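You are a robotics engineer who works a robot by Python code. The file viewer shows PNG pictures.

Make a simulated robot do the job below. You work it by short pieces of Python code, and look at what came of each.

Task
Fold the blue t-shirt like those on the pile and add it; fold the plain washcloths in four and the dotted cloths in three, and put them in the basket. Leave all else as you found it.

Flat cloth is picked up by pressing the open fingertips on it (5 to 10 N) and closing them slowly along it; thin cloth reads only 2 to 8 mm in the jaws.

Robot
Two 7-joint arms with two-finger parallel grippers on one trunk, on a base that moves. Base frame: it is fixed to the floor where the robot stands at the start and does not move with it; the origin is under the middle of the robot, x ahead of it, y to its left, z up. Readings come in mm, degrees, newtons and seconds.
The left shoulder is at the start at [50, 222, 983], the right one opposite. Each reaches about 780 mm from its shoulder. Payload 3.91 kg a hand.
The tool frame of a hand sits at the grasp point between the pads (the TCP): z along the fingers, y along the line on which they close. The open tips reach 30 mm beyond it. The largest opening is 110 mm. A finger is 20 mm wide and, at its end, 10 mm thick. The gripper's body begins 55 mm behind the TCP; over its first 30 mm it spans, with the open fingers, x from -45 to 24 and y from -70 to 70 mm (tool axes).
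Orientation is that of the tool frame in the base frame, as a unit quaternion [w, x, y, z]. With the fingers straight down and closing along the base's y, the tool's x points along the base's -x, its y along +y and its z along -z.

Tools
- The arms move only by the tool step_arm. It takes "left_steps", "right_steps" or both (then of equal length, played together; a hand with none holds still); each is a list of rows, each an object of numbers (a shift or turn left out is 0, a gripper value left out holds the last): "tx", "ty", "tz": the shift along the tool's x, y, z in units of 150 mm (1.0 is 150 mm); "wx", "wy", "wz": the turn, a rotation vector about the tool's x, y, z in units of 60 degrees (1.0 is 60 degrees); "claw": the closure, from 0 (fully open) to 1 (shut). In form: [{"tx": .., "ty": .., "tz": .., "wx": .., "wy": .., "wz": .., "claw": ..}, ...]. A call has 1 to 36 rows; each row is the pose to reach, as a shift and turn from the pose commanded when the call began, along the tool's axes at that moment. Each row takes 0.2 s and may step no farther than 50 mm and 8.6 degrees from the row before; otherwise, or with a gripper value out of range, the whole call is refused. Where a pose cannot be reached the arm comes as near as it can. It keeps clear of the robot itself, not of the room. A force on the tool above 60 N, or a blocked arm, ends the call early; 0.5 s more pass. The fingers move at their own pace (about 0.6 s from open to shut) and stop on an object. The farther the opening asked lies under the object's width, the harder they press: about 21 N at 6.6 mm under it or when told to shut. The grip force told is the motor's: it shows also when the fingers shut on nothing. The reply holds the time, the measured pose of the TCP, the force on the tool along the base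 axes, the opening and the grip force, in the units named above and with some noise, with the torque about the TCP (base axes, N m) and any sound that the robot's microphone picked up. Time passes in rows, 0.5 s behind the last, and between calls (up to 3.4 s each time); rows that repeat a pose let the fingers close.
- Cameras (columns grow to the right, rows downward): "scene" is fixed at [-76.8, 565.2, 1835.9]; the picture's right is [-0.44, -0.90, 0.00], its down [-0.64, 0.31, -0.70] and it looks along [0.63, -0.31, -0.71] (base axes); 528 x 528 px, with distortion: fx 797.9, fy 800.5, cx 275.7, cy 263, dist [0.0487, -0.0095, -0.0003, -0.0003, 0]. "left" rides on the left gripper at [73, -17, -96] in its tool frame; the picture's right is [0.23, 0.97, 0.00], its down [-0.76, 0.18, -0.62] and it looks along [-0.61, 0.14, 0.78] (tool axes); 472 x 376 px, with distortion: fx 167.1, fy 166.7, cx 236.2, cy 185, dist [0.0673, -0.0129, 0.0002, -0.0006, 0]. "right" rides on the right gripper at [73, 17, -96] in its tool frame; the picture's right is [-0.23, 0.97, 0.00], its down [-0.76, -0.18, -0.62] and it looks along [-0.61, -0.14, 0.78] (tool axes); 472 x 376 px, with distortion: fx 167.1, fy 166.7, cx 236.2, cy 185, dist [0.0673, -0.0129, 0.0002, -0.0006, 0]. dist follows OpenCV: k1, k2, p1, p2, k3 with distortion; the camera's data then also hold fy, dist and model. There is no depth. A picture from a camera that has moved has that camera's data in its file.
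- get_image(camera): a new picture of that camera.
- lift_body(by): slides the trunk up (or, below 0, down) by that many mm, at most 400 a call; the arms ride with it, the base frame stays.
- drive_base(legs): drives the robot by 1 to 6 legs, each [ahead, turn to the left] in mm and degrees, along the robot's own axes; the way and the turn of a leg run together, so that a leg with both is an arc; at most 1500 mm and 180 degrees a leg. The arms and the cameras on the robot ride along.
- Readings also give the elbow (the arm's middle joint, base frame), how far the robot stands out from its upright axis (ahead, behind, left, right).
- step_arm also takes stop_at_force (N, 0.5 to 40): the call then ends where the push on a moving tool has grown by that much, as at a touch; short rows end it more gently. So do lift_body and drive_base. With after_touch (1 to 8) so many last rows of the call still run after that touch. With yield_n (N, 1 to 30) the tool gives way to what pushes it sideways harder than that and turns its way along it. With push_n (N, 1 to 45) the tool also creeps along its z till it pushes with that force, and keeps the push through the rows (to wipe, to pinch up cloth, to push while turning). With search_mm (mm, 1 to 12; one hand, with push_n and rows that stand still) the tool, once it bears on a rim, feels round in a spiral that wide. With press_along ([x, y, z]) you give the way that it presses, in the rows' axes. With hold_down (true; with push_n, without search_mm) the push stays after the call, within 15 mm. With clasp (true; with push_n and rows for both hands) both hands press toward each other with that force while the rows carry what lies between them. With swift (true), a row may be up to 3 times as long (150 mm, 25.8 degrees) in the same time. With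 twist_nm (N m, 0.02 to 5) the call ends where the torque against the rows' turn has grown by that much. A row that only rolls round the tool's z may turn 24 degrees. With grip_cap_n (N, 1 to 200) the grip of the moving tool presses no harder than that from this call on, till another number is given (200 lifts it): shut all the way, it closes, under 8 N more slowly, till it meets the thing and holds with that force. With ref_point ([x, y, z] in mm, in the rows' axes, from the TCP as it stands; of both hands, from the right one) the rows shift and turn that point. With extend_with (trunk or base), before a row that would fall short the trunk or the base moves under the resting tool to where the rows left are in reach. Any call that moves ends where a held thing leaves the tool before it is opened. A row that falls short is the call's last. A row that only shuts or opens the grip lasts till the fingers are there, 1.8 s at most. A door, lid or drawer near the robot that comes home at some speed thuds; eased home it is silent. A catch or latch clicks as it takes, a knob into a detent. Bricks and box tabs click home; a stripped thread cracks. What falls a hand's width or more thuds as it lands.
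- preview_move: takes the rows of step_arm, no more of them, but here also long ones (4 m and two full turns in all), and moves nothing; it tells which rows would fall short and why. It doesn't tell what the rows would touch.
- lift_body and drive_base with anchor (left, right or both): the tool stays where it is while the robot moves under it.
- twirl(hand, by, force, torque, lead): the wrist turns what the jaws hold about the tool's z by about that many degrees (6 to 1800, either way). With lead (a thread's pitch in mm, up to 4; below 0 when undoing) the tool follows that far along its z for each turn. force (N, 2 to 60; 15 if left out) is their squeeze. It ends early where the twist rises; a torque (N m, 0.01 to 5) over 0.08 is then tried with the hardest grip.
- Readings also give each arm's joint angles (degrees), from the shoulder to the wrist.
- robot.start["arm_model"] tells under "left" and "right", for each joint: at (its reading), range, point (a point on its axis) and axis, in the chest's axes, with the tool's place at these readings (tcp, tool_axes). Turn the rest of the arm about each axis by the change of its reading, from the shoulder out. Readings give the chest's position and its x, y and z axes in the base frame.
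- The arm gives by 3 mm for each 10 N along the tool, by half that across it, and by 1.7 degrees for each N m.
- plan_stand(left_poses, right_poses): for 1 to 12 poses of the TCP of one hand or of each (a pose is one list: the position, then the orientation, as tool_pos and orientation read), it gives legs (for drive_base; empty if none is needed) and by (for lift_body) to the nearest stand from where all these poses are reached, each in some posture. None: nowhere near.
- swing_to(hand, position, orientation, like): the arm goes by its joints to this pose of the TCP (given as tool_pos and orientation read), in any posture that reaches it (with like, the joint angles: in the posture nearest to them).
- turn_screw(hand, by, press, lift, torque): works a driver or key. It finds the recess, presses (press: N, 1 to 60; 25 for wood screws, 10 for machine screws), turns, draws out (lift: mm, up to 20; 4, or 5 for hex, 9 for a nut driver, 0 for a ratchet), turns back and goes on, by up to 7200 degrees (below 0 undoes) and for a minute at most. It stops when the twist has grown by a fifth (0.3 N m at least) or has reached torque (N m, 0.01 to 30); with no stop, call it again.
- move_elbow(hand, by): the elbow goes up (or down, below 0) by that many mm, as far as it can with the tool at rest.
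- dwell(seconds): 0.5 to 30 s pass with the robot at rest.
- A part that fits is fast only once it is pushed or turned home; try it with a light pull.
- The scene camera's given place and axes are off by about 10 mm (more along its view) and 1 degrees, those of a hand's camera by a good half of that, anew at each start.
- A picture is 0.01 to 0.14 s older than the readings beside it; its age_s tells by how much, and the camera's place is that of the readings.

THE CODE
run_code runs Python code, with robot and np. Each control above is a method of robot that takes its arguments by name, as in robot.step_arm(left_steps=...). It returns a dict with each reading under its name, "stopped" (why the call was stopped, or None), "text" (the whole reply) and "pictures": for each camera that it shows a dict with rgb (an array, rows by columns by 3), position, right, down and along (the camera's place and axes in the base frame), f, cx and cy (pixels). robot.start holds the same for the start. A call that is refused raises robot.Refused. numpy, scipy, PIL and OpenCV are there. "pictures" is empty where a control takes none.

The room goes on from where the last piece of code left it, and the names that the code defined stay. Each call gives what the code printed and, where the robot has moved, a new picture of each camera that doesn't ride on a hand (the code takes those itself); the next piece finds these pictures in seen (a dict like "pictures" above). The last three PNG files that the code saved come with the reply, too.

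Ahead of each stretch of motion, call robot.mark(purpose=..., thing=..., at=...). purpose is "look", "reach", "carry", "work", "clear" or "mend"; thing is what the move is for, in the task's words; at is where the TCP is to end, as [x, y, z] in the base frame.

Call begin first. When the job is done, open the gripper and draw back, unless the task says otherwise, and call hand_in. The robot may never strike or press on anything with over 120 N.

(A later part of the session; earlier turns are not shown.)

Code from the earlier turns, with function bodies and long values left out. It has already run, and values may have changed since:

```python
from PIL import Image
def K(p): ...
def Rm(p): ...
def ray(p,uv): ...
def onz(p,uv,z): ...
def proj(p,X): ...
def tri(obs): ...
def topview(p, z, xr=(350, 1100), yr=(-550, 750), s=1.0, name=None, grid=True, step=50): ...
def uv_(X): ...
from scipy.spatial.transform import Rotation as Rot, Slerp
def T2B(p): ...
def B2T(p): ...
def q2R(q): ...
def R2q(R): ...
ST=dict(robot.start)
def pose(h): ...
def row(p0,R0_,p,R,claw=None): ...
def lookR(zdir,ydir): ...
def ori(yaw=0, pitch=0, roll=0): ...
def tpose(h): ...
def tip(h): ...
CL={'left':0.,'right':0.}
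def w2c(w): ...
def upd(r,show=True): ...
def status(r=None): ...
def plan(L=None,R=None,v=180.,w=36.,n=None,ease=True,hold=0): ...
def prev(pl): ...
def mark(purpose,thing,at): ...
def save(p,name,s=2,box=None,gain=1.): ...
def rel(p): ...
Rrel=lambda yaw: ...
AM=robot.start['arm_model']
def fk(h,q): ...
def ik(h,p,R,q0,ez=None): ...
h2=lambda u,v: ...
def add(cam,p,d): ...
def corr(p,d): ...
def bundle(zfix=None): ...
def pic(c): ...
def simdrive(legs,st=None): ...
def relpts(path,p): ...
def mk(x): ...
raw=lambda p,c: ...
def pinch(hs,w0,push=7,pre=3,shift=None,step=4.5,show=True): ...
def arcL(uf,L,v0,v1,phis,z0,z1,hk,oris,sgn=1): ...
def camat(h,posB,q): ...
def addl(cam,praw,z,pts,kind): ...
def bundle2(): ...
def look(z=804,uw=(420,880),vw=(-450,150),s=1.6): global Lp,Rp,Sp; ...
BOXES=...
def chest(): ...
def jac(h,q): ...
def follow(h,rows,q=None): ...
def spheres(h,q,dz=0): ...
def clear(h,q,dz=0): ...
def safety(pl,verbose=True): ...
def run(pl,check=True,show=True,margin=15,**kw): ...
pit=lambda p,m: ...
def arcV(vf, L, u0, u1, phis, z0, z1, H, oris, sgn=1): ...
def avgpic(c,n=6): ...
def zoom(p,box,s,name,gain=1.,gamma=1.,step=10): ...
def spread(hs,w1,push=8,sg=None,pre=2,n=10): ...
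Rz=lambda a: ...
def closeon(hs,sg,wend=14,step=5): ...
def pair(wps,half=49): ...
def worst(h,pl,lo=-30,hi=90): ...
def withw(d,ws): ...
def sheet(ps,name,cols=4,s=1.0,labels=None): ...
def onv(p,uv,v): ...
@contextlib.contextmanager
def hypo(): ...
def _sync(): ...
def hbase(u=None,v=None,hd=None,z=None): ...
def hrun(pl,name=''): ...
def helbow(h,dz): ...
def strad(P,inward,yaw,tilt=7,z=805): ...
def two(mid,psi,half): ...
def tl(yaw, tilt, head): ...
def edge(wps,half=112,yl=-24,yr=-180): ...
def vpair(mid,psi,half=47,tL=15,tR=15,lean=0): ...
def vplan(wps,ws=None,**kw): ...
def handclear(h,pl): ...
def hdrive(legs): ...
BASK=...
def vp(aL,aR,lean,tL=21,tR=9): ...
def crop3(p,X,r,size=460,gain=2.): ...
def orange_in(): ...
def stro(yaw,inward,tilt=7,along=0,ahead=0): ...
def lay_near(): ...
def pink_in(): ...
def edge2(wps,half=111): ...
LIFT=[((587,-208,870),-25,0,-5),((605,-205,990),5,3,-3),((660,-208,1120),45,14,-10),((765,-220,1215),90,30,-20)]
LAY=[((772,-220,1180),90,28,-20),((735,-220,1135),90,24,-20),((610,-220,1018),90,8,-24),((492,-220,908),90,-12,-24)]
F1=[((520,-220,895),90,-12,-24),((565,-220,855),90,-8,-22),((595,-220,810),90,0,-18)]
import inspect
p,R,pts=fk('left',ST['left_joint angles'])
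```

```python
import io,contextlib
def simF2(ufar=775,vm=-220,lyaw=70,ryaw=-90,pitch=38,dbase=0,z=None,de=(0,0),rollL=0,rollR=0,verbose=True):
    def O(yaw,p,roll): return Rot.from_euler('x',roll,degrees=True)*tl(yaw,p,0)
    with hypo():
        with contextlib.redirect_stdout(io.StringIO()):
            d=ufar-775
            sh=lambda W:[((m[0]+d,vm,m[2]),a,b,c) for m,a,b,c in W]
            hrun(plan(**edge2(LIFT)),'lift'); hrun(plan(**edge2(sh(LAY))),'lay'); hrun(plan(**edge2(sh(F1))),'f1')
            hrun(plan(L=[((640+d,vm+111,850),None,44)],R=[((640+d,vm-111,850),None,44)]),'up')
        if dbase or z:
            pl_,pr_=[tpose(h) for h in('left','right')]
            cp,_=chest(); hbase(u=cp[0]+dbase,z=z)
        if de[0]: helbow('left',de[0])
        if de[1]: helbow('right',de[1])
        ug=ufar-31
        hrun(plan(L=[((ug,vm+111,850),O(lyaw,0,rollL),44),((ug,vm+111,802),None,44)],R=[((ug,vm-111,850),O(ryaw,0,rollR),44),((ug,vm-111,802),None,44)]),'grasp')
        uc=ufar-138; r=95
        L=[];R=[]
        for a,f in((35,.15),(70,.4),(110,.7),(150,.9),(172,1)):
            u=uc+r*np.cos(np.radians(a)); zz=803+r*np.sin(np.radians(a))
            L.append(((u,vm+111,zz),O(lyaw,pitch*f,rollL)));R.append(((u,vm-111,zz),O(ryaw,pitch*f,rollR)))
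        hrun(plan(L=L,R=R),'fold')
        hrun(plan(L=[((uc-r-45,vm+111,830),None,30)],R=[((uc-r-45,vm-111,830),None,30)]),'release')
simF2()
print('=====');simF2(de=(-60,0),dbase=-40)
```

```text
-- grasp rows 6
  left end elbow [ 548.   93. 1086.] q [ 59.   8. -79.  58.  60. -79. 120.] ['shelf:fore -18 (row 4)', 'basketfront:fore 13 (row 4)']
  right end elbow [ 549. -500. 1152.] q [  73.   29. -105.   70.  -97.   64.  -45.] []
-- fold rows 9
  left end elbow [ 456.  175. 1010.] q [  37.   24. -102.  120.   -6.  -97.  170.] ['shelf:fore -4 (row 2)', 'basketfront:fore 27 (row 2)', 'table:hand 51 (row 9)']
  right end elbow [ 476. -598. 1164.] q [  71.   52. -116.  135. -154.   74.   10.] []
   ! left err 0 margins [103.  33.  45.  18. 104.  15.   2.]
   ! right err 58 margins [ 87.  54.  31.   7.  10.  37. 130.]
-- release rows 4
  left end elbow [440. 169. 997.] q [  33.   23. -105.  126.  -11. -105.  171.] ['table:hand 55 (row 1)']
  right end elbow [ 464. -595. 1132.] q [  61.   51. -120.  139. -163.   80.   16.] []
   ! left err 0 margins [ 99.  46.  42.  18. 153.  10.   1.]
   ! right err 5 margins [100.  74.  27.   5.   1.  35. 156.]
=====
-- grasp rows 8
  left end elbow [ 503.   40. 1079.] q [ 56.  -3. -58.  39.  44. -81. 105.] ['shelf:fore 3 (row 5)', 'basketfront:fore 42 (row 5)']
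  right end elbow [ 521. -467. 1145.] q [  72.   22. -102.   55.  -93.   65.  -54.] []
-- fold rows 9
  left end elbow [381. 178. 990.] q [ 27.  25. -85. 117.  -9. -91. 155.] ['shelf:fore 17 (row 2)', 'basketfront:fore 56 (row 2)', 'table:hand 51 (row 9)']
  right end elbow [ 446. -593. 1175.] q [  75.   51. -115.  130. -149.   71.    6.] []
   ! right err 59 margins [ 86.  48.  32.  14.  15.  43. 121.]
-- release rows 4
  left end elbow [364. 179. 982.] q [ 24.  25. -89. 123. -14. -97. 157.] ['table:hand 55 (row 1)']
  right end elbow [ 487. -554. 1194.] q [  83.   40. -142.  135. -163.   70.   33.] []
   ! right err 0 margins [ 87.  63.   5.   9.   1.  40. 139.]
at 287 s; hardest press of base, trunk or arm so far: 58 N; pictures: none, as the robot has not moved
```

```python
def hanchor(u=None,z=None):
    P={h:tpose(h) for h in('left','right')}; cp,_=chest()
    u=cp[0] if u is None else u; z=cp[2] if z is None else z
    for s in np.linspace(0,1,9)[1:]:
        hbase(u=cp[0]+(u-cp[0])*s,z=cp[2]+(z-cp[2])*s)
        for h,(p,R) in P.items():
            p0,r0=tpose(h); ST[h+'_joint angles']=list(follow(h,[row(p0,r0,p,R,CL[h])])[-1])
        _sync()
def O(yaw,p,roll=0): return Rot.from_euler('x',roll,degrees=True)*tl(yaw,p,0)
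def simF2(ufar=775,vm=-220,lyaw=70,ryaw=-90,pitch=38,dbase=0,z=None,de=(0,0),rollL=0,rollR=0):
    with hypo():
        with contextlib.redirect_stdout(io.StringIO()):
            d=ufar-775
            sh=lambda W:[((m[0]+d,vm,m[2]),a,b,c) for m,a,b,c in W]
            hrun(plan(**edge2(LIFT)),'lift'); hrun(plan(**edge2(sh(LAY))),'lay'); hrun(plan(**edge2(sh(F1))),'f1')
            hrun(plan(L=[((640+d,vm+111,850),None,44)],R=[((640+d,vm-111,850),None,44)]),'up')
        if dbase or z: hanchor(chest()[0][0]+dbase,z)
        if de[0]: helbow('left',de[0])
        if de[1]: helbow('right',de[1])
        ug=ufar-31
        hrun(plan(L=[((ug,vm+111,850),O(lyaw,0,rollL),44),((ug,vm+111,802),None,44)],R=[((ug,vm-111,850),O(ryaw,0,rollR),44),((ug,vm-111,802),None,44)]),'grasp')
        uc=ufar-138; r=95
        L=[];R=[]
        for a,f in((35,.15),(70,.4),(110,.7),(150,.9),(172,1)):
            u=uc+r*np.cos(np.radians(a)); zz=803+r*np.sin(np.radians(a))
            L.append(((u,vm+111,zz),O(lyaw,pitch*f,rollL)));R.append(((u,vm-111,zz),O(ryaw,pitch*f,rollR)))
        hrun(plan(L=L,R=R,v=100,w=20),'fold')
        hrun(plan(L=[((uc-r-45,vm+111,830),None,30)],R=[((uc-r-45,vm-111,830),None,30)]),'release')
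for kw in [dict(z=1130,de=(-40,-80)),dict(z=1130,de=(-60,-120),dbase=-40),dict(de=(-100,-140),dbase=-30),dict(z=1170,de=(-80,-120),dbase=-30,ryaw=-80)]:
    print('=====',kw); simF2(**kw)
```

```text
===== {'z': 1130, 'de': (-40, -80)}
-- grasp rows 6
  left end elbow [554. 106. 992.] q [ 60.  10. -63.  72.  56. -98. 122.] ['shelf:fore 17 (row 4)', 'basketfront:fore 47 (row 4)']
  right end elbow [ 530. -525. 1032.] q [  66.   34.  -74.   83. -110.   89.  -44.] []
   ! left err 0 margins [106.  33.  84.  45. 104.   4.  32.]
-- fold rows 16
  left end elbow [504. 159. 940.] q [  49.   21.  -97.  136.    9. -114.  170.] ['shelf:fore 17 (row 5)', 'basketfront:fore 54 (row 4)', 'table:hand 51 (row 16)']
  right end elbow [ 567. -490. 1144.] q [  96.   25. -143.  143. -153.   86.   47.] ['table:hand 34 (row 16)']
   ! left err 2 margins [109.  34.  50.   6. 108.   1.   2.]
   ! right err 37 margins [ 72.  48.   4.   1.  11.  18. 125.]
-- release rows 4
  left end elbow [487. 167. 926.] q [  44.   23. -100.  143.    3. -114.  170.] ['table:hand 53 (row 1)']
  right end elbow [ 572. -454. 1065.] q [  79.   19. -129.  143. -142.  112.   49.] ['table:hand 34 (row 1)']
   ! left err 13 margins [110.  44.  47.   1. 156.   1.   2.]
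   ! right err 38 margins [ 75.  42.   6.   1.  13.   3. 123.]
===== {'z': 1130, 'de': (-60, -120), 'dbase': -40}
-- grasp rows 6
  left end elbow [519.  70. 998.] q [ 61.   3. -56.  56.  49. -97. 112.] ['shelf:fore 20 (row 4)', 'basketfront:fore 56 (row 4)']
  right end elbow [ 501. -486. 1008.] q [  62.   25.  -61.   69. -119.   95.  -54.] []
   ! left err 0 margins [105.  26.  91.  54. 112.   3.  43.]
-- fold rows 16
  left end elbow [451. 171. 932.] q [  45.   23.  -88.  132.    8. -108.  160.] ['shelf:fore 25 (row 4)', 'basketfront:fore 64 (row 4)', 'table:hand 51 (row 16)']
  right end elbow [ 502. -535. 1155.] q [  99.   35. -142.  140. -156.   76.   37.] ['table:hand 38 (row 16)']
   ! left err 0 margins [109.  27.  59.  11. 115.   1.  12.]
   ! right err 25 margins [ 71.  49.   5.   4.   8.  14. 119.]
-- release rows 3
  left end elbow [434. 177. 920.] q [  41.   25.  -90.  140.    3. -111.  161.] ['table:hand 58 (row 1)']
  right end elbow [ 514. -515. 1101.] q [  86.   31. -126.  140. -143.   95.   33.] ['table:hand 40 (row 1)']
   ! left err 7 margins [107.  46.  57.   4. 156.   4.  11.]
   ! right err 43 margins [ 73.  54.   8.   4.  11.  20. 137.]
===== {'de': (-100, -140), 'dbase': -30}
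-- grasp rows 6
  left end elbow [ 488.   23. 1048.] q [ 47.  -7. -34.  44.  20. -89.  99.] ['shelf:fore 20 (row 4)', 'basketfront:fore 61 (row 4)']
  right end elbow [ 486. -456. 1057.] q [  49.   19.  -53.   59. -133.   86.  -61.] []
-- fold rows 16
  left end elbow [288. 151. 950.] q [  3.  19. -63. 118. -22. -85. 134.] ['shelf:fore 35 (row 4)', 'table:hand 51 (row 16)']
  right end elbow [ 416. -600. 1115.] q [  53.   53. -101.  128. -161.   74.    2.] []
   ! right err 20 margins [ 88.  43.  46.  10.   3.  21. 112.]
-- release rows 3
  left end elbow [262. 157. 951.] q [ -2.  20. -67. 124. -29. -90. 135.] ['table:hand 58 (row 1)']
  right end elbow [ 504. -543. 1193.] q [  84.   37. -144.  136. -163.   73.   37.] []
   ! right err 2 margins [ 85.  60.   3.   8.   1.  40. 135.]
===== {'z': 1170, 'de': (-80, -120), 'dbase': -30, 'ryaw': -80}
-- grasp rows 6
  left end elbow [ 511.   61. 1006.] q [ 54.   1. -49.  56.  39. -96. 109.] ['shelf:fore 20 (row 4)', 'basketfront:fore 57 (row 4)']
  right end elbow [ 501. -487. 1031.] q [  58.   26.  -62.   69. -121.   90.  -64.] []
   ! left err 0 margins [111.  24.  98.  54. 124.   2.  48.]
-- fold rows 16
  left end elbow [395. 172. 924.] q [  28.   24.  -80.  128.   -6. -103.  149.] ['shelf:fore 27 (row 4)', 'basketfront:fore 68 (row 4)', 'table:hand 51 (row 16)']
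  right end elbow [ 510. -541. 1159.] q [  91.   37. -141.  140. -161.   80.   26.] ['table:hand 59 (row 16)']
   ! left err 0 margins [ 94.  25.  67.  14. 125.   1.  23.]
   ! right err 7 margins [ 75.  50.   6.   2.   3.  19. 109.]
-- release rows 3
  left end elbow [382. 165. 914.] q [  25.   22.  -85.  134.  -12. -111.  151.] ['table:hand 58 (row 1)']
  right end elbow [ 508. -533. 1112.] q [  80.   35. -135.  142. -162.   93.   26.] ['table:hand 64 (row 2)']
   ! left err 0 margins [ 91.  45.  62.  10. 152.   4.  21.]
   ! right err 23 margins [ 80.  58.   6.   2.   2.  22. 145.]
at 287 s; hardest press of base, trunk or arm so far: 58 N; pictures: none, as the robot has not moved
```

```python
def hrun2(pl,name='',det=False):
    """returns worst err, joint margin, clearance"""
    res={}
    for k,rows in pl.items():
        h=k.split('_')[0]; qs=follow(h,rows); p0,r0,_=fk(h,ST[h+'_joint angles']); errs=[];cl=[]
        for q,r in zip(qs,rows):
            errs.append(np.linalg.norm(fk(h,q)[0]-(p0+r0.apply([r.get(a,0)*150 for a in('tx','ty','tz')]))))
            c=clear(h,q)[0]; cl.append(min(c['shelf'][0],c['basketfront'][0],c['wall'][0]))
            if det: print('   ',h,q.round(0),round(errs[-1]),round(cl[-1]),clear(h,q)[1].round(0))
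        rg=np.array(AM[h]['range']); Q=np.array(qs); mg=np.minimum(Q-rg[:,0],rg[:,1]-Q).min(0)
        res[h]=(round(max(errs)),int(mg.min()),int(np.argmin(mg))+1,round(min(cl)))
        ST[h+'_joint angles']=list(qs[-1]); CL[h]=rows[-1].get('claw',CL[h])
    _sync(); return res
def hanchor(u=None,v=None,hd=None,z=None):
    P={h:tpose(h) for h in('left','right')}; cp,cR=chest(); h0=np.degrees(cR.as_rotvec()[2])
    t=np.array([cp[0] if u is None else u,cp[1] if v is None else v,h0 if hd is None else hd,cp[2] if z is None else z]); s0=np.array([cp[0],cp[1],h0,cp[2]])
    for s in np.linspace(0,1,9)[1:]:
        hbase(*(s0+(t-s0)*s))
        for h,(p,R) in P.items():
            p0,r0=tpose(h); ST[h+'_joint angles']=list(follow(h,[row(p0,r0,p,R,CL[h])])[-1])
        _sync()
def simAll(ufar=775,vm=-220,lyaw=70,ryaw=-90,pitch=38,base={},de=(0,0),rollL=0,rollR=0,det=False):
    out={}
    with hypo():
        d=ufar-775
        sh=lambda W:[((m[0]+d,vm,m[2]),a,b,c) for m,a,b,c in W]
        hrun2(plan(**edge2(LIFT))); out['lay']=hrun2(plan(**edge2(sh(LAY)))); out['f1']=hrun2(plan(**edge2(sh(F1))))
        hrun2(plan(L=[((640+d,vm+111,850),None,44)],R=[((640+d,vm-111,850),None,44)]))
        if base: hanchor(**base)
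        if de[0]: helbow('left',de[0])
        if de[1]: helbow('right',de[1])
        ug=ufar-31
        out['grasp']=hrun2(plan(L=[((ug,vm+111,850),O(lyaw,0,rollL),44),((ug,vm+111,802),None,44)],R=[((ug,vm-111,850),O(ryaw,0,rollR),44),((ug,vm-111,802),None,44)]),det=det)
        uc=ufar-138; r=95
        L=[];R=[]
        for a,f in((35,.15),(70,.4),(110,.7),(150,.9),(172,1)):
            u=uc+r*np.cos(np.radians(a)); zz=803+r*np.sin(np.radians(a))
            L.append(((u,vm+111,zz),O(lyaw,pitch*f,rollL)));R.append(((u,vm-111,zz),O(ryaw,pitch*f,rollR)))
        out['fold']=hrun2(plan(L=L,R=R,v=100,w=20),det=det)
        out['rel']=hrun2(plan(L=[((uc-r-45,vm+111,830),None,30)],R=[((uc-r-45,vm-111,830),None,30)]),det=det)
    return out
print(simAll(de=(-60,0),base=dict(u=203),det=True))
```

```text
left [  45.   10.  -56.   80.   41. -100.  123.] 0 41 [ 470.  104. 1035.]
    left [ 51.   6. -55.  66.  42. -96. 116.] 0 19 [ 490.   84. 1056.]
    left [ 55.   2. -55.  54.  43. -92. 110.] 0 6 [ 504.   64. 1075.]
    left [ 57.   0. -55.  49.  43. -90. 108.] 0 4 [ 508.   56. 1082.]
    left [ 55.  -2. -55.  43.  42. -85. 106.] 0 22 [ 504.   46. 1077.]
    left [ 55.  -3. -56.  39.  42. -82. 104.] 0 31 [ 502.   40. 1076.]
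    right [  78.   38. -105.   91. -100.   68.  -34.] 0 237 [ 494. -541. 1180.]
    right [  78.   32. -103.   78.  -96.   69.  -42.] 0 210 [ 509. -516. 1177.]
    right [  77.   27. -102.   67.  -94.   69.  -49.] 0 178 [ 519. -494. 1173.]
    right [  77.   26. -102.   63.  -93.   69.  -51.] 0 169 [ 522. -485. 1171.]
    right [  74.   23. -102.   58.  -93.   66.  -53.] 0 169 [ 522. -474. 1154.]
    right [  72.   22. -102.   55.  -93.   65.  -54.] 0 169 [ 521. -468. 1145.]
    left [ 54.  -1. -56.  44.  42. -84. 106.] 0 29 [ 501.   47. 1072.]
    left [ 53.   2. -56.  54.  41. -87. 110.] 0 23 [ 497.   65. 1065.]
    left [ 51.   5. -56.  63.  40. -91. 114.] 0 19 [ 492.   81. 1059.]
    left [ 50.   8. -56.  71.  39. -94. 117.] 0 20 [ 488.   94. 1054.]
    left [ 48.  11. -57.  81.  38. -96. 122.] 0 27 [ 481.  109. 1048.]
    left [ 47.  13. -57.  90.  35. -98. 126.] 0 42 [ 473.  122. 1042.]
    left [ 44.  15. -59.  97.  32. -99. 129.] 0 58 [ 464.  132. 1035.]
    left [ 42.  17. -61. 104.  28. -99. 133.] 0 79 [ 452.  142. 1026.]
    left [  39.   19.  -63.  110.   24. -100.  137.] 0 102 [ 441.  151. 1019.]
    left [  37.   21.  -66.  116.   18. -100.  140.] 0 114 [ 430.  158. 1013.]
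    left [  35.   22.  -69.  119.   14. -101.  142.] 0 129 [ 420.  163. 1007.]
    left [ 32.  23. -73. 121.   8. -99. 145.] 0 150 [ 407.  168. 1000.]
    left [ 29.  24. -76. 121.   2. -97. 148.] 0 172 [394. 173. 994.]
    left [ 27.  24. -79. 120.  -4. -94. 150.] 0 192 [384. 176. 990.]
    left [ 25.  25. -82. 118.  -8. -91. 152.] 0 210 [375. 177. 986.]
    left [ 25.  25. -83. 117. -10. -90. 153.] 0 217 [372. 178. 985.]
    right [  73.   24. -103.   59.  -94.   65.  -52.] 0 172 [ 521. -475. 1150.]
    right [  75.   27. -103.   67.  -96.   65.  -47.] 0 183 [ 517. -493. 1162.]
    right [  78.   31. -104.   75.  -99.   65.  -42.] 0 196 [ 512. -510. 1174.]
    right [  79.   34. -105.   82. -101.   65.  -38.] 0 211 [ 506. -525. 1184.]
    right [  82.   38. -105.   91. -106.   65.  -31.] 0 227 [ 497. -542. 1194.]
    right [  83.   42. -106.  100. -111.   65.  -25.] 0 223 [ 487. -557. 1202.]
    right [  83.   45. -107.  107. -118.   65.  -18.] 0 223 [ 477. -569. 1204.]
    right [  83.   47. -109.  114. -125.   65.  -11.] 0 228 [ 468. -579. 1202.]
    right [  81.   49. -110.  121. -134.   67.   -5.] 0 236 [ 458. -588. 1198.]
    right [  80.   51. -112.  127. -142.   69.    1.] 0 246 [ 450. -594. 1192.]
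    right [  77.   52. -113.  131. -150.   71.    5.] 0 258 [ 444. -598. 1184.]
    right [  73.   52. -116.  133. -158.   73.   10.] 0 274 [ 440. -598. 1171.]
    right [  71.   51. -116.  132. -158.   74.   10.] 5 280 [ 441. -594. 1161.]
    right [  69.   49. -116.  130. -158.   74.   11.] 9 285 [ 443. -589. 1152.]
    right [  69.   50. -116.  129. -158.   72.   10.] 27 286 [ 441. -591. 1153.]
    right [  69.   50. -116.  129. -158.   71.   10.] 34 286 [ 441. -591. 1153.]
    left [ 24.  25. -84. 119. -11. -92. 154.] 0 222 [368. 178. 983.]
    left [ 22.  25. -85. 122. -14. -95. 154.] 0 234 [359. 179. 980.]
    left [ 21.  25. -87. 123. -15. -97. 155.] 0 240 [355. 179. 978.]
    right [  67.   51. -117.  131. -161.   73.   12.] 0 296 [ 437. -593. 1148.]
    right [  88.   34. -146.  134. -161.   69.   38.] 2 310 [ 506. -532. 1212.]
    right [  87.   33. -146.  135. -161.   72.   40.] 3 318 [ 507. -527. 1204.]
{'lay': {'left': (0, 5, 6, 42), 'right': (0, 11, 4, 201)}, 'f1': {'left': (0, 13, 6, 64), 'right': (0, 14, 4, 243)}, 'grasp': {'left': (0, 14, 6, 4), 'right': (0, 42, 3, 169)}, 'fold': {'left': (0, 14, 6, 19), 'right': (34, 5, 5, 172)}, 'rel': {'left': (0, 17, 7, 222), 'right': (3, 1, 3, 296)}}
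at 287 s; hardest press of base, trunk or arm so far: 58 N; pictures: none, as the robot has not moved
```

```python
import time;t0=time.time()
for kw in [dict(de=(-90,40),base=dict(u=203)),dict(de=(-90,0),base=dict(u=190),pitch=32),dict(de=(-90,0),base=dict(hd=-12),pitch=35),dict(de=(-60,0),base=dict(u=203,v=-220)),dict(de=(-60,0),base=dict(u=203,v=-120)),dict(de=(-90,0),base=dict(u=203),rollR=12),dict(de=(-90,0),base=dict(u=203),rollR=-10),dict(de=(-110,0),ufar=815,pitch=35),dict(de=(-110,0),ufar=815,pitch=35,base=dict(z=1180))]:
    o=simAll(**kw); print(kw); print('   ',{k:tuple(v.values()) for k,v in o.items() if k in('grasp','fold','rel')})
print(time.time()-t0)
```

```text
{'de': (-90, 40), 'base': {'u': 203}}
    {'grasp': ((0, 8, 6, 15), (0, 26, 3, 169)), 'fold': ((0, 10, 6, 31), (14, 6, 5, 172)), 'rel': ((0, 20, 4, 222), (0, 2, 5, 298))}
{'de': (-90, 0), 'base': {'u': 190}, 'pitch': 32}
    {'grasp': ((0, 8, 6, 17), (0, 42, 2, 169)), 'fold': ((0, 9, 6, 31), (4, 1, 5, 172)), 'rel': ((0, 21, 6, 212), (2, 1, 5, 309))}
{'de': (-90, 0), 'base': {'hd': -12}, 'pitch': 35}
    {'grasp': ((0, 7, 6, 12), (0, 31, 2, 169)), 'fold': ((0, 6, 6, 17), (9, 2, 5, 172)), 'rel': ((0, 11, 6, 217), (0, 1, 5, 305))}
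{'de': (-60, 0), 'base': {'u': 203, 'v': -220}}
    {'grasp': ((0, 16, 6, 10), (0, 35, 2, 169)), 'fold': ((0, 15, 4, 23), (4, 2, 5, 172)), 'rel': ((0, 13, 4, 222), (0, 1, 5, 320))}
{'de': (-60, 0), 'base': {'u': 203, 'v': -120}}
    {'grasp': ((0, 13, 2, 2), (0, 41, 3, 169)), 'fold': ((0, 12, 6, 18), (14, 4, 5, 172)), 'rel': ((0, 15, 6, 222), (3, 2, 5, 300))}
{'de': (-90, 0), 'base': {'u': 203}, 'rollR': 12}
    {'grasp': ((0, 8, 6, 15), (0, 42, 3, 169)), 'fold': ((0, 10, 6, 31), (172, 2, 5, 172)), 'rel': ((0, 20, 4, 222), (0, 1, 5, 348))}
{'de': (-90, 0), 'base': {'u': 203}, 'rollR': -10}
    {'grasp': ((0, 8, 6, 15), (0, 39, 2, 169)), 'fold': ((0, 10, 6, 31), (4, 1, 5, 172)), 'rel': ((0, 20, 4, 222), (1, 1, 5, 315))}
{'de': (-110, 0), 'ufar': 815, 'pitch': 35}
    {'grasp': ((0, 4, 6, 21), (0, 42, 3, 129)), 'fold': ((0, 7, 6, 35), (9, 1, 5, 132)), 'rel': ((0, 20, 4, 192), (1, 1, 5, 285))}
{'de': (-110, 0), 'ufar': 815, 'pitch': 35, 'base': {'z': 1180}}
    {'grasp': ((0, 1, 6, 18), (0, 39, 6, 129)), 'fold': ((0, 1, 6, 19), (6, 3, 5, 132)), 'rel': ((0, 8, 6, 192), (25, 1, 5, 292))}
9.711544036865234
at 287 s; hardest press of base, trunk or arm so far: 58 N; pictures: none, as the robot has not moved
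```

```python
for kw in [dict(de=(-70,0),ufar=790,vm=-232,pitch=33),dict(de=(-40,0),ufar=790,vm=-232,pitch=33,rollL=6),dict(de=(-70,0),ufar=775,vm=-232,pitch=35,base=dict(u=213)),dict(de=(0,0),ufar=775,vm=-232,pitch=35,base=dict(u=213),lyaw=-90,rollL=15),dict(de=(-70,0),ufar=805,vm=-232,pitch=35)]:
    o=simAll(**kw); print(kw); print('   ',{k:tuple(v.values()) for k,v in o.items()})
pl=plan(**edge2(LIFT)); prev(pl); safety(pl); print(worst('left',pl))
```

```text
{'de': (-70, 0), 'ufar': 790, 'vm': -232, 'pitch': 33}
    {'lay': ((0, 6, 6, 39), (0, 14, 4, 185)), 'f1': ((0, 13, 6, 56), (0, 16, 4, 248)), 'grasp': ((0, 11, 6, 5), (0, 41, 3, 154)), 'fold': ((0, 9, 6, 18), (19, 8, 4, 157)), 'rel': ((0, 14, 6, 209), (0, 1, 5, 294))}
{'de': (-40, 0), 'ufar': 790, 'vm': -232, 'pitch': 33, 'rollL': 6}
    {'lay': ((0, 6, 6, 39), (0, 14, 4, 185)), 'f1': ((0, 13, 6, 56), (0, 16, 4, 248)), 'grasp': ((0, 17, 6, -3), (0, 41, 3, 154)), 'fold': ((0, 7, 6, 11), (19, 8, 4, 157)), 'rel': ((0, 6, 6, 164), (0, 1, 5, 294))}
{'de': (-70, 0), 'ufar': 775, 'vm': -232, 'pitch': 35, 'base': {'u': 213}}
    {'lay': ((0, 5, 6, 40), (0, 11, 4, 200)), 'f1': ((0, 12, 6, 67), (0, 13, 4, 253)), 'grasp': ((0, 12, 6, 12), (0, 41, 3, 169)), 'fold': ((0, 11, 6, 27), (19, 8, 5, 172)), 'rel': ((0, 16, 6, 222), (1, 1, 5, 304))}
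{'de': (0, 0), 'ufar': 775, 'vm': -232, 'pitch': 35, 'base': {'u': 213}, 'lyaw': -90, 'rollL': 15}
    {'lay': ((0, 5, 6, 40), (0, 11, 4, 200)), 'f1': ((0, 12, 6, 67), (0, 13, 4, 253)), 'grasp': ((0, 6, 2, 1), (0, 41, 3, 169)), 'fold': ((0, 10, 2, 26), (19, 8, 5, 172)), 'rel': ((0, 7, 6, 80), (1, 1, 5, 304))}
{'de': (-70, 0), 'ufar': 805, 'vm': -232, 'pitch': 35}
    {'lay': ((0, 7, 6, 39), (0, 17, 4, 172)), 'f1': ((0, 13, 6, 45), (0, 19, 4, 244)), 'grasp': ((0, 12, 6, 0), (0, 41, 3, 139)), 'fold': ((0, 11, 6, 13), (19, 8, 5, 142)), 'rel': ((0, 16, 6, 203), (1, 1, 5, 290))}
rows 20 | every row is in reach
  left end elbow [ 581.  133. 1267.] q [  94.   16.  -63.   91.   64. -108.  135.] ['shelf:fore 24 (row 5)', 'basketfront:fore 18 (row 8)']
  right end elbow [ 504. -565. 1326.] q [113.  44. -87. 101. -96.  89. -32.] []
[52, 46, 38, 29, 25, 23, 19, 18, 20, 28, 35, 38, 42, 45, 48, 52, 55, 59, 62, 62]
at 287 s; hardest press of base, trunk or arm so far: 58 N; pictures: scene
```

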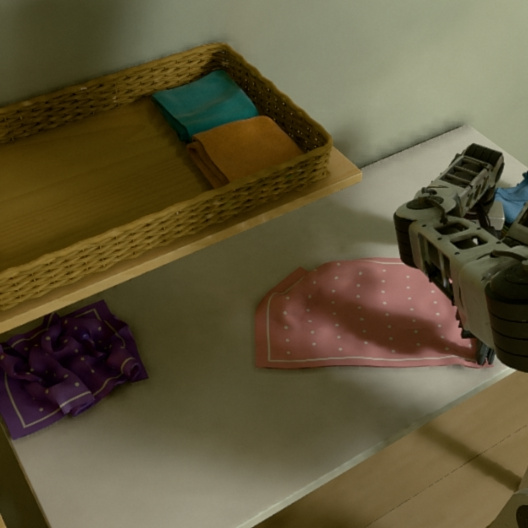

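```python
LIFT=[((587,-211,870),-25,0,-5),((598,-214,990),5,3,-3),((648,-222,1120),45,14,-10),((765,-232,1215),90,30,-20)]
pl=plan(**edge2(LIFT),v=150,w=30); ok=prev(pl); print(worst('left',pl))
if ok:
    mark('carry','pink dotted cloth',(765,-232,1215))
    run(pl,margin=15)
    look(0)
    Image.fromarray(Sp['rgb']).resize((1056,1056),Image.BICUBIC).save('scene.png')
```

```text
rows 24 | every row is in reach
[52, 47, 42, 34, 29, 25, 27, 26, 22, 20, 22, 30, 33, 36, 38, 41, 44, 47, 51, 54, 57, 57, 61, 60]
  left end elbow [ 584.  123. 1268.] q [  94.   13.  -63.   89.   64. -109.  136.] ['shelf:fore 27 (row 6)', 'basketfront:fore 21 (row 10)']
  right end elbow [ 498. -572. 1324.] q [113.  45. -87. 102. -95.  89. -34.] []
left tip [ 764.5 -120.8 1211.6] z [ 0.5   0.   -0.86] y [-0.81  0.34 -0.47] F [0.7, -1.5, -1.5] w 2.5 g 20.9 elb [ 575.  138. 1302.] q [101.9, 16.8, -73.4, 90.4, 72.3, -100.7, 139.5]
right tip [ 765.9 -344.2 1210.9] z [ 0.5   0.01 -0.87] y [0.87 0.   0.5 ] F [-0.9, 2.6, -0.9] w 2.5 g 20.5 elb [ 499. -574. 1321.] q [112.2, 45.8, -86.9, 102.1, -95.7, 88.5, -33.9]
t 291.9 base [ 243. -150.] 0.2 chest [ 243. -152. 1236.]
{"left joints allow a turn about the tool's z of": [310.0, -40.0], "right joints allow a turn about the tool's z of": [200.0, -130.0], 'hardest press of base, trunk or arm so far': '58 N'}
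at 292 s; hardest press of base, trunk or arm so far: 58 N; pictures: scene, hands.png, scene.png
```

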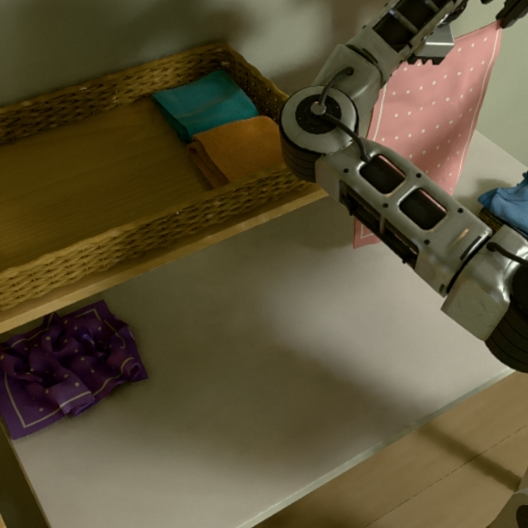

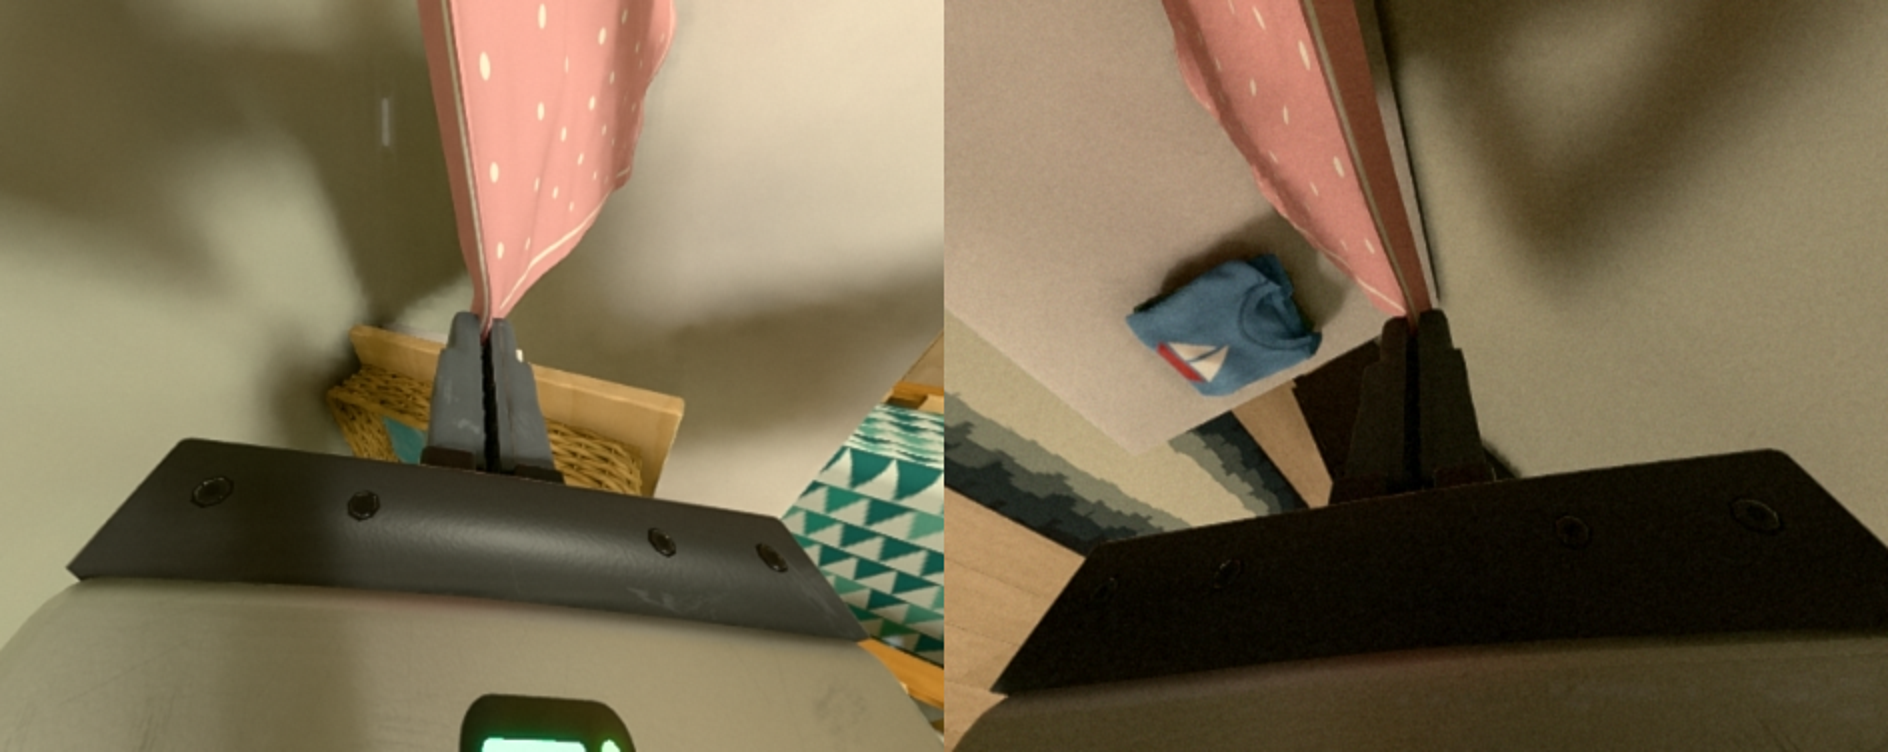

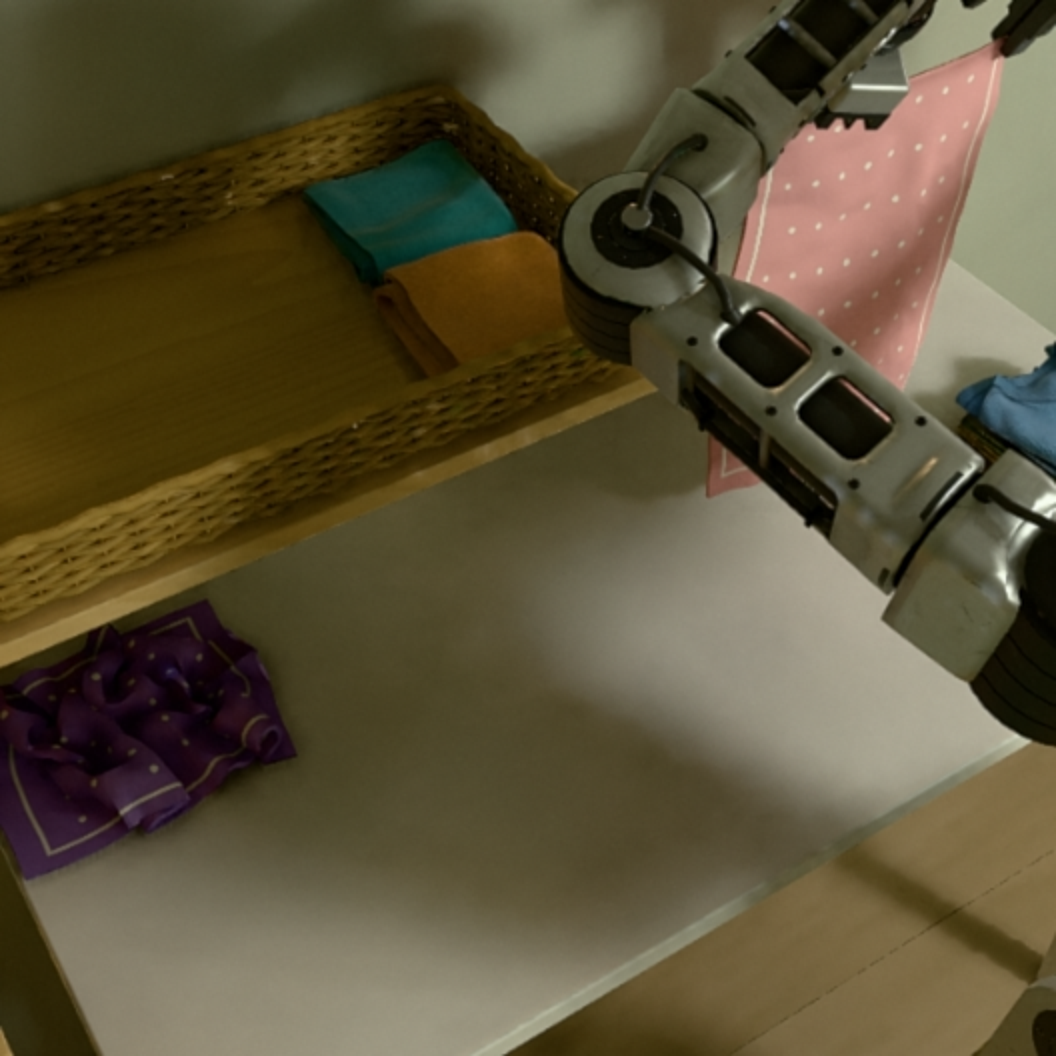

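```python
for v in(-95,-105,-115): print(onv(Sp,(353.8,248.3),v))
La=avgpic('left');Ra=avgpic('right')
a=Image.fromarray(La['rgb'][0:190,200:360]).resize((800,950),Image.BICUBIC); b=Image.fromarray(Ra['rgb'][0:190,100:260]).resize((800,950),Image.BICUBIC)
Image.fromarray(np.hstack([np.array(a),np.array(b)])).save('z.png')
```

```text
[763. -95. 856.]
[ 775. -105.  841.]
[ 786. -115.  826.]
at 294 s; hardest press of base, trunk or arm so far: 58 N; pictures: z.png
```

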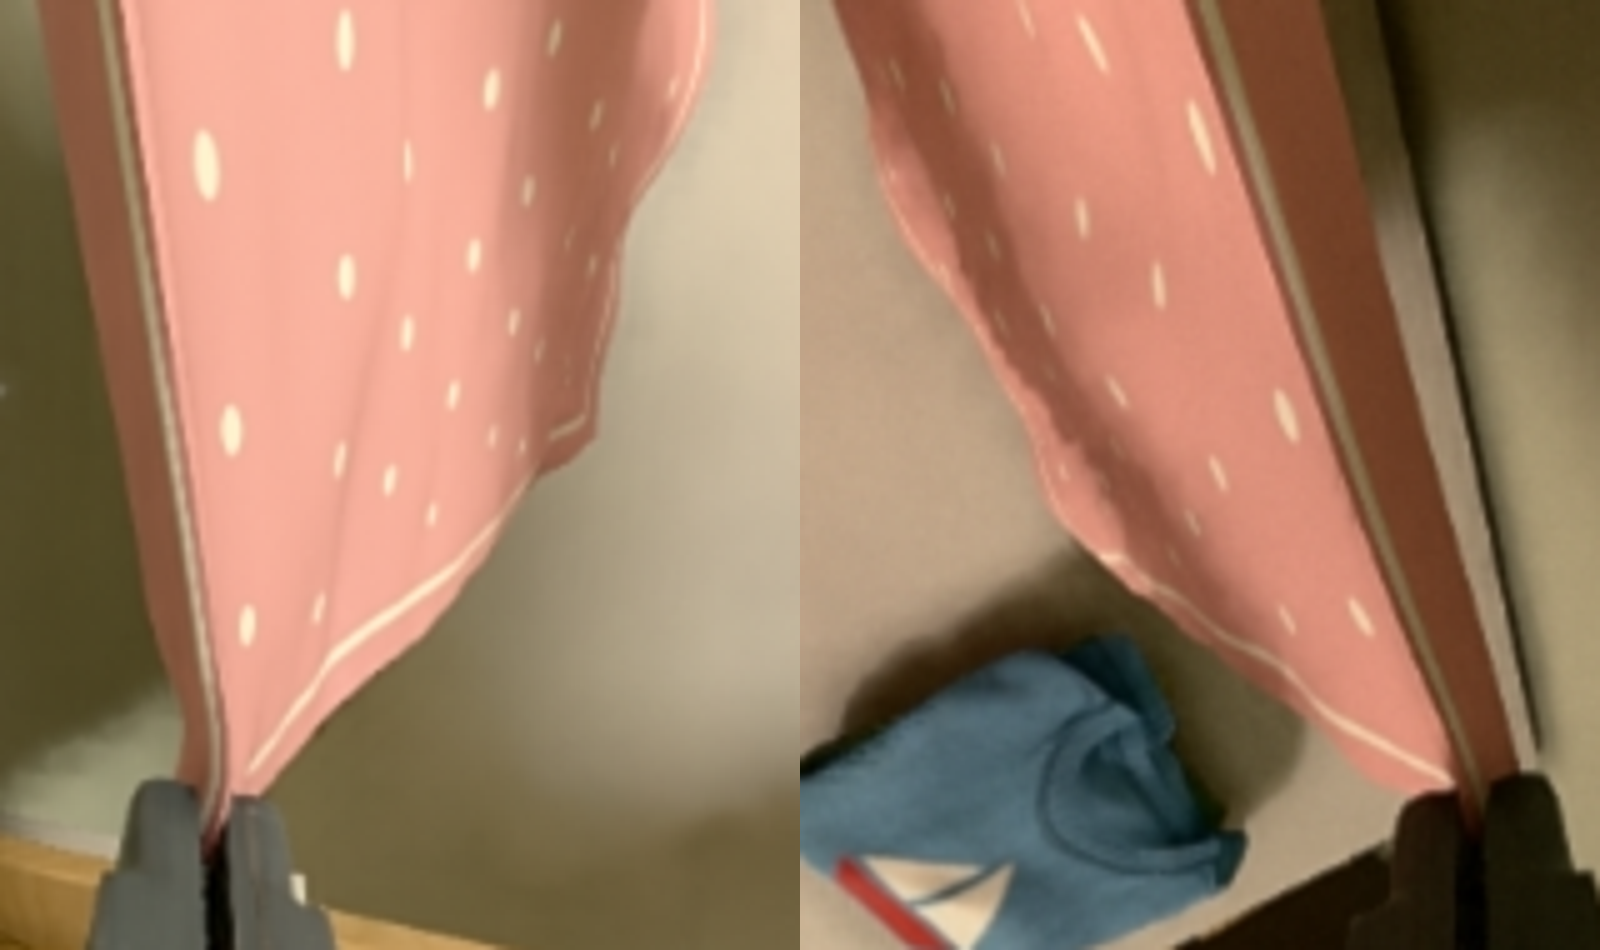

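```python
X,e=tri([(Sp,(353.8,248.3)),(La,(318.6,87.2))]);print(X,e,np.linalg.norm(X-tip('left')))
for v in(-100,-105,-110): print(onv(La,(318.6,87.2),v))
print(proj(Sp,np.array([tip('right'),tip('left')])))
```

```text
[ 768.7 -104.1  844.6] [np.float64(3.3), np.float64(3.3)] 367.3559081510612
[ 771. -100.  813.]
[ 767. -105.  839.]
[ 763. -110.  865.]
[[500.94662427  20.58046979]
 [386.75057634  63.01545851]]
at 294 s; hardest press of base, trunk or arm so far: 58 N; pictures: none, as the robot has not moved
```

```python
V=-232
LAY=[((788,V,1186),90,29,-20),((765,V,1158),90,26,-20),((725,V,1128),90,22,-20),((610,V,1022),90,8,-22),((487,V,895),90,-12,-22)]
pl=plan(**edge2(LAY),v=130,w=30); ok=prev(pl); print(worst('left',pl))
if ok:
    mark('work','pink dotted cloth',(487,V,895))
    run(pl,margin=15)
    look(803,(440,860),(-450,0),1.8)
    Image.fromarray(Sp['rgb']).resize((1056,1056),Image.BICUBIC).save('scene.png')
```

```text
rows 19 | every row is in reach
[86, 81, 73, 67, 61, 56, 53, 50, 46, 45, 44, 45, 48, 46, 46, 46, 42, 40, 40]
  left end elbow [ 545.  167. 1109.] q [ 63.  23. -91. 119.  75. -91. 164.] ['shelf:elbow 48 (row 15)', 'basketfront:elbow 45 (row 11)']
  right end elbow [ 470. -612. 1197.] q [  79.   56. -109.  133. -102.   77.  -12.] []
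left tip [ 486.1 -120.1  895.1] z [-0.21 -0.   -0.98] y [-0.91  0.37  0.19] F [0.0, 1.4, 2.3] w 2.5 g 20.7 elb [ 545.  168. 1110.] q [63.5, 23.1, -91.3, 119.5, 74.8, -90.4, 164.5]
right tip [ 486.5 -342.2  895.2] z [-0.2   0.   -0.98] y [ 0.98 -0.01 -0.2 ] F [1.1, 2.4, 0.9] w 2.5 g 21.0 elb [ 471. -611. 1197.] q [79.7, 56.2, -109.4, 132.8, -101.9, 76.2, -11.5]
t 297.9 base [ 243. -150.] 0.2 chest [ 243. -152. 1236.]
{"left joints allow a turn about the tool's z of": [340.0, -10.0], "right joints allow a turn about the tool's z of": [180.0, -160.0], 'hardest press of base, trunk or arm so far': '58 N'}
at 298 s; hardest press of base, trunk or arm so far: 58 N; pictures: scene, hands.png, tops.png, scene.png
```

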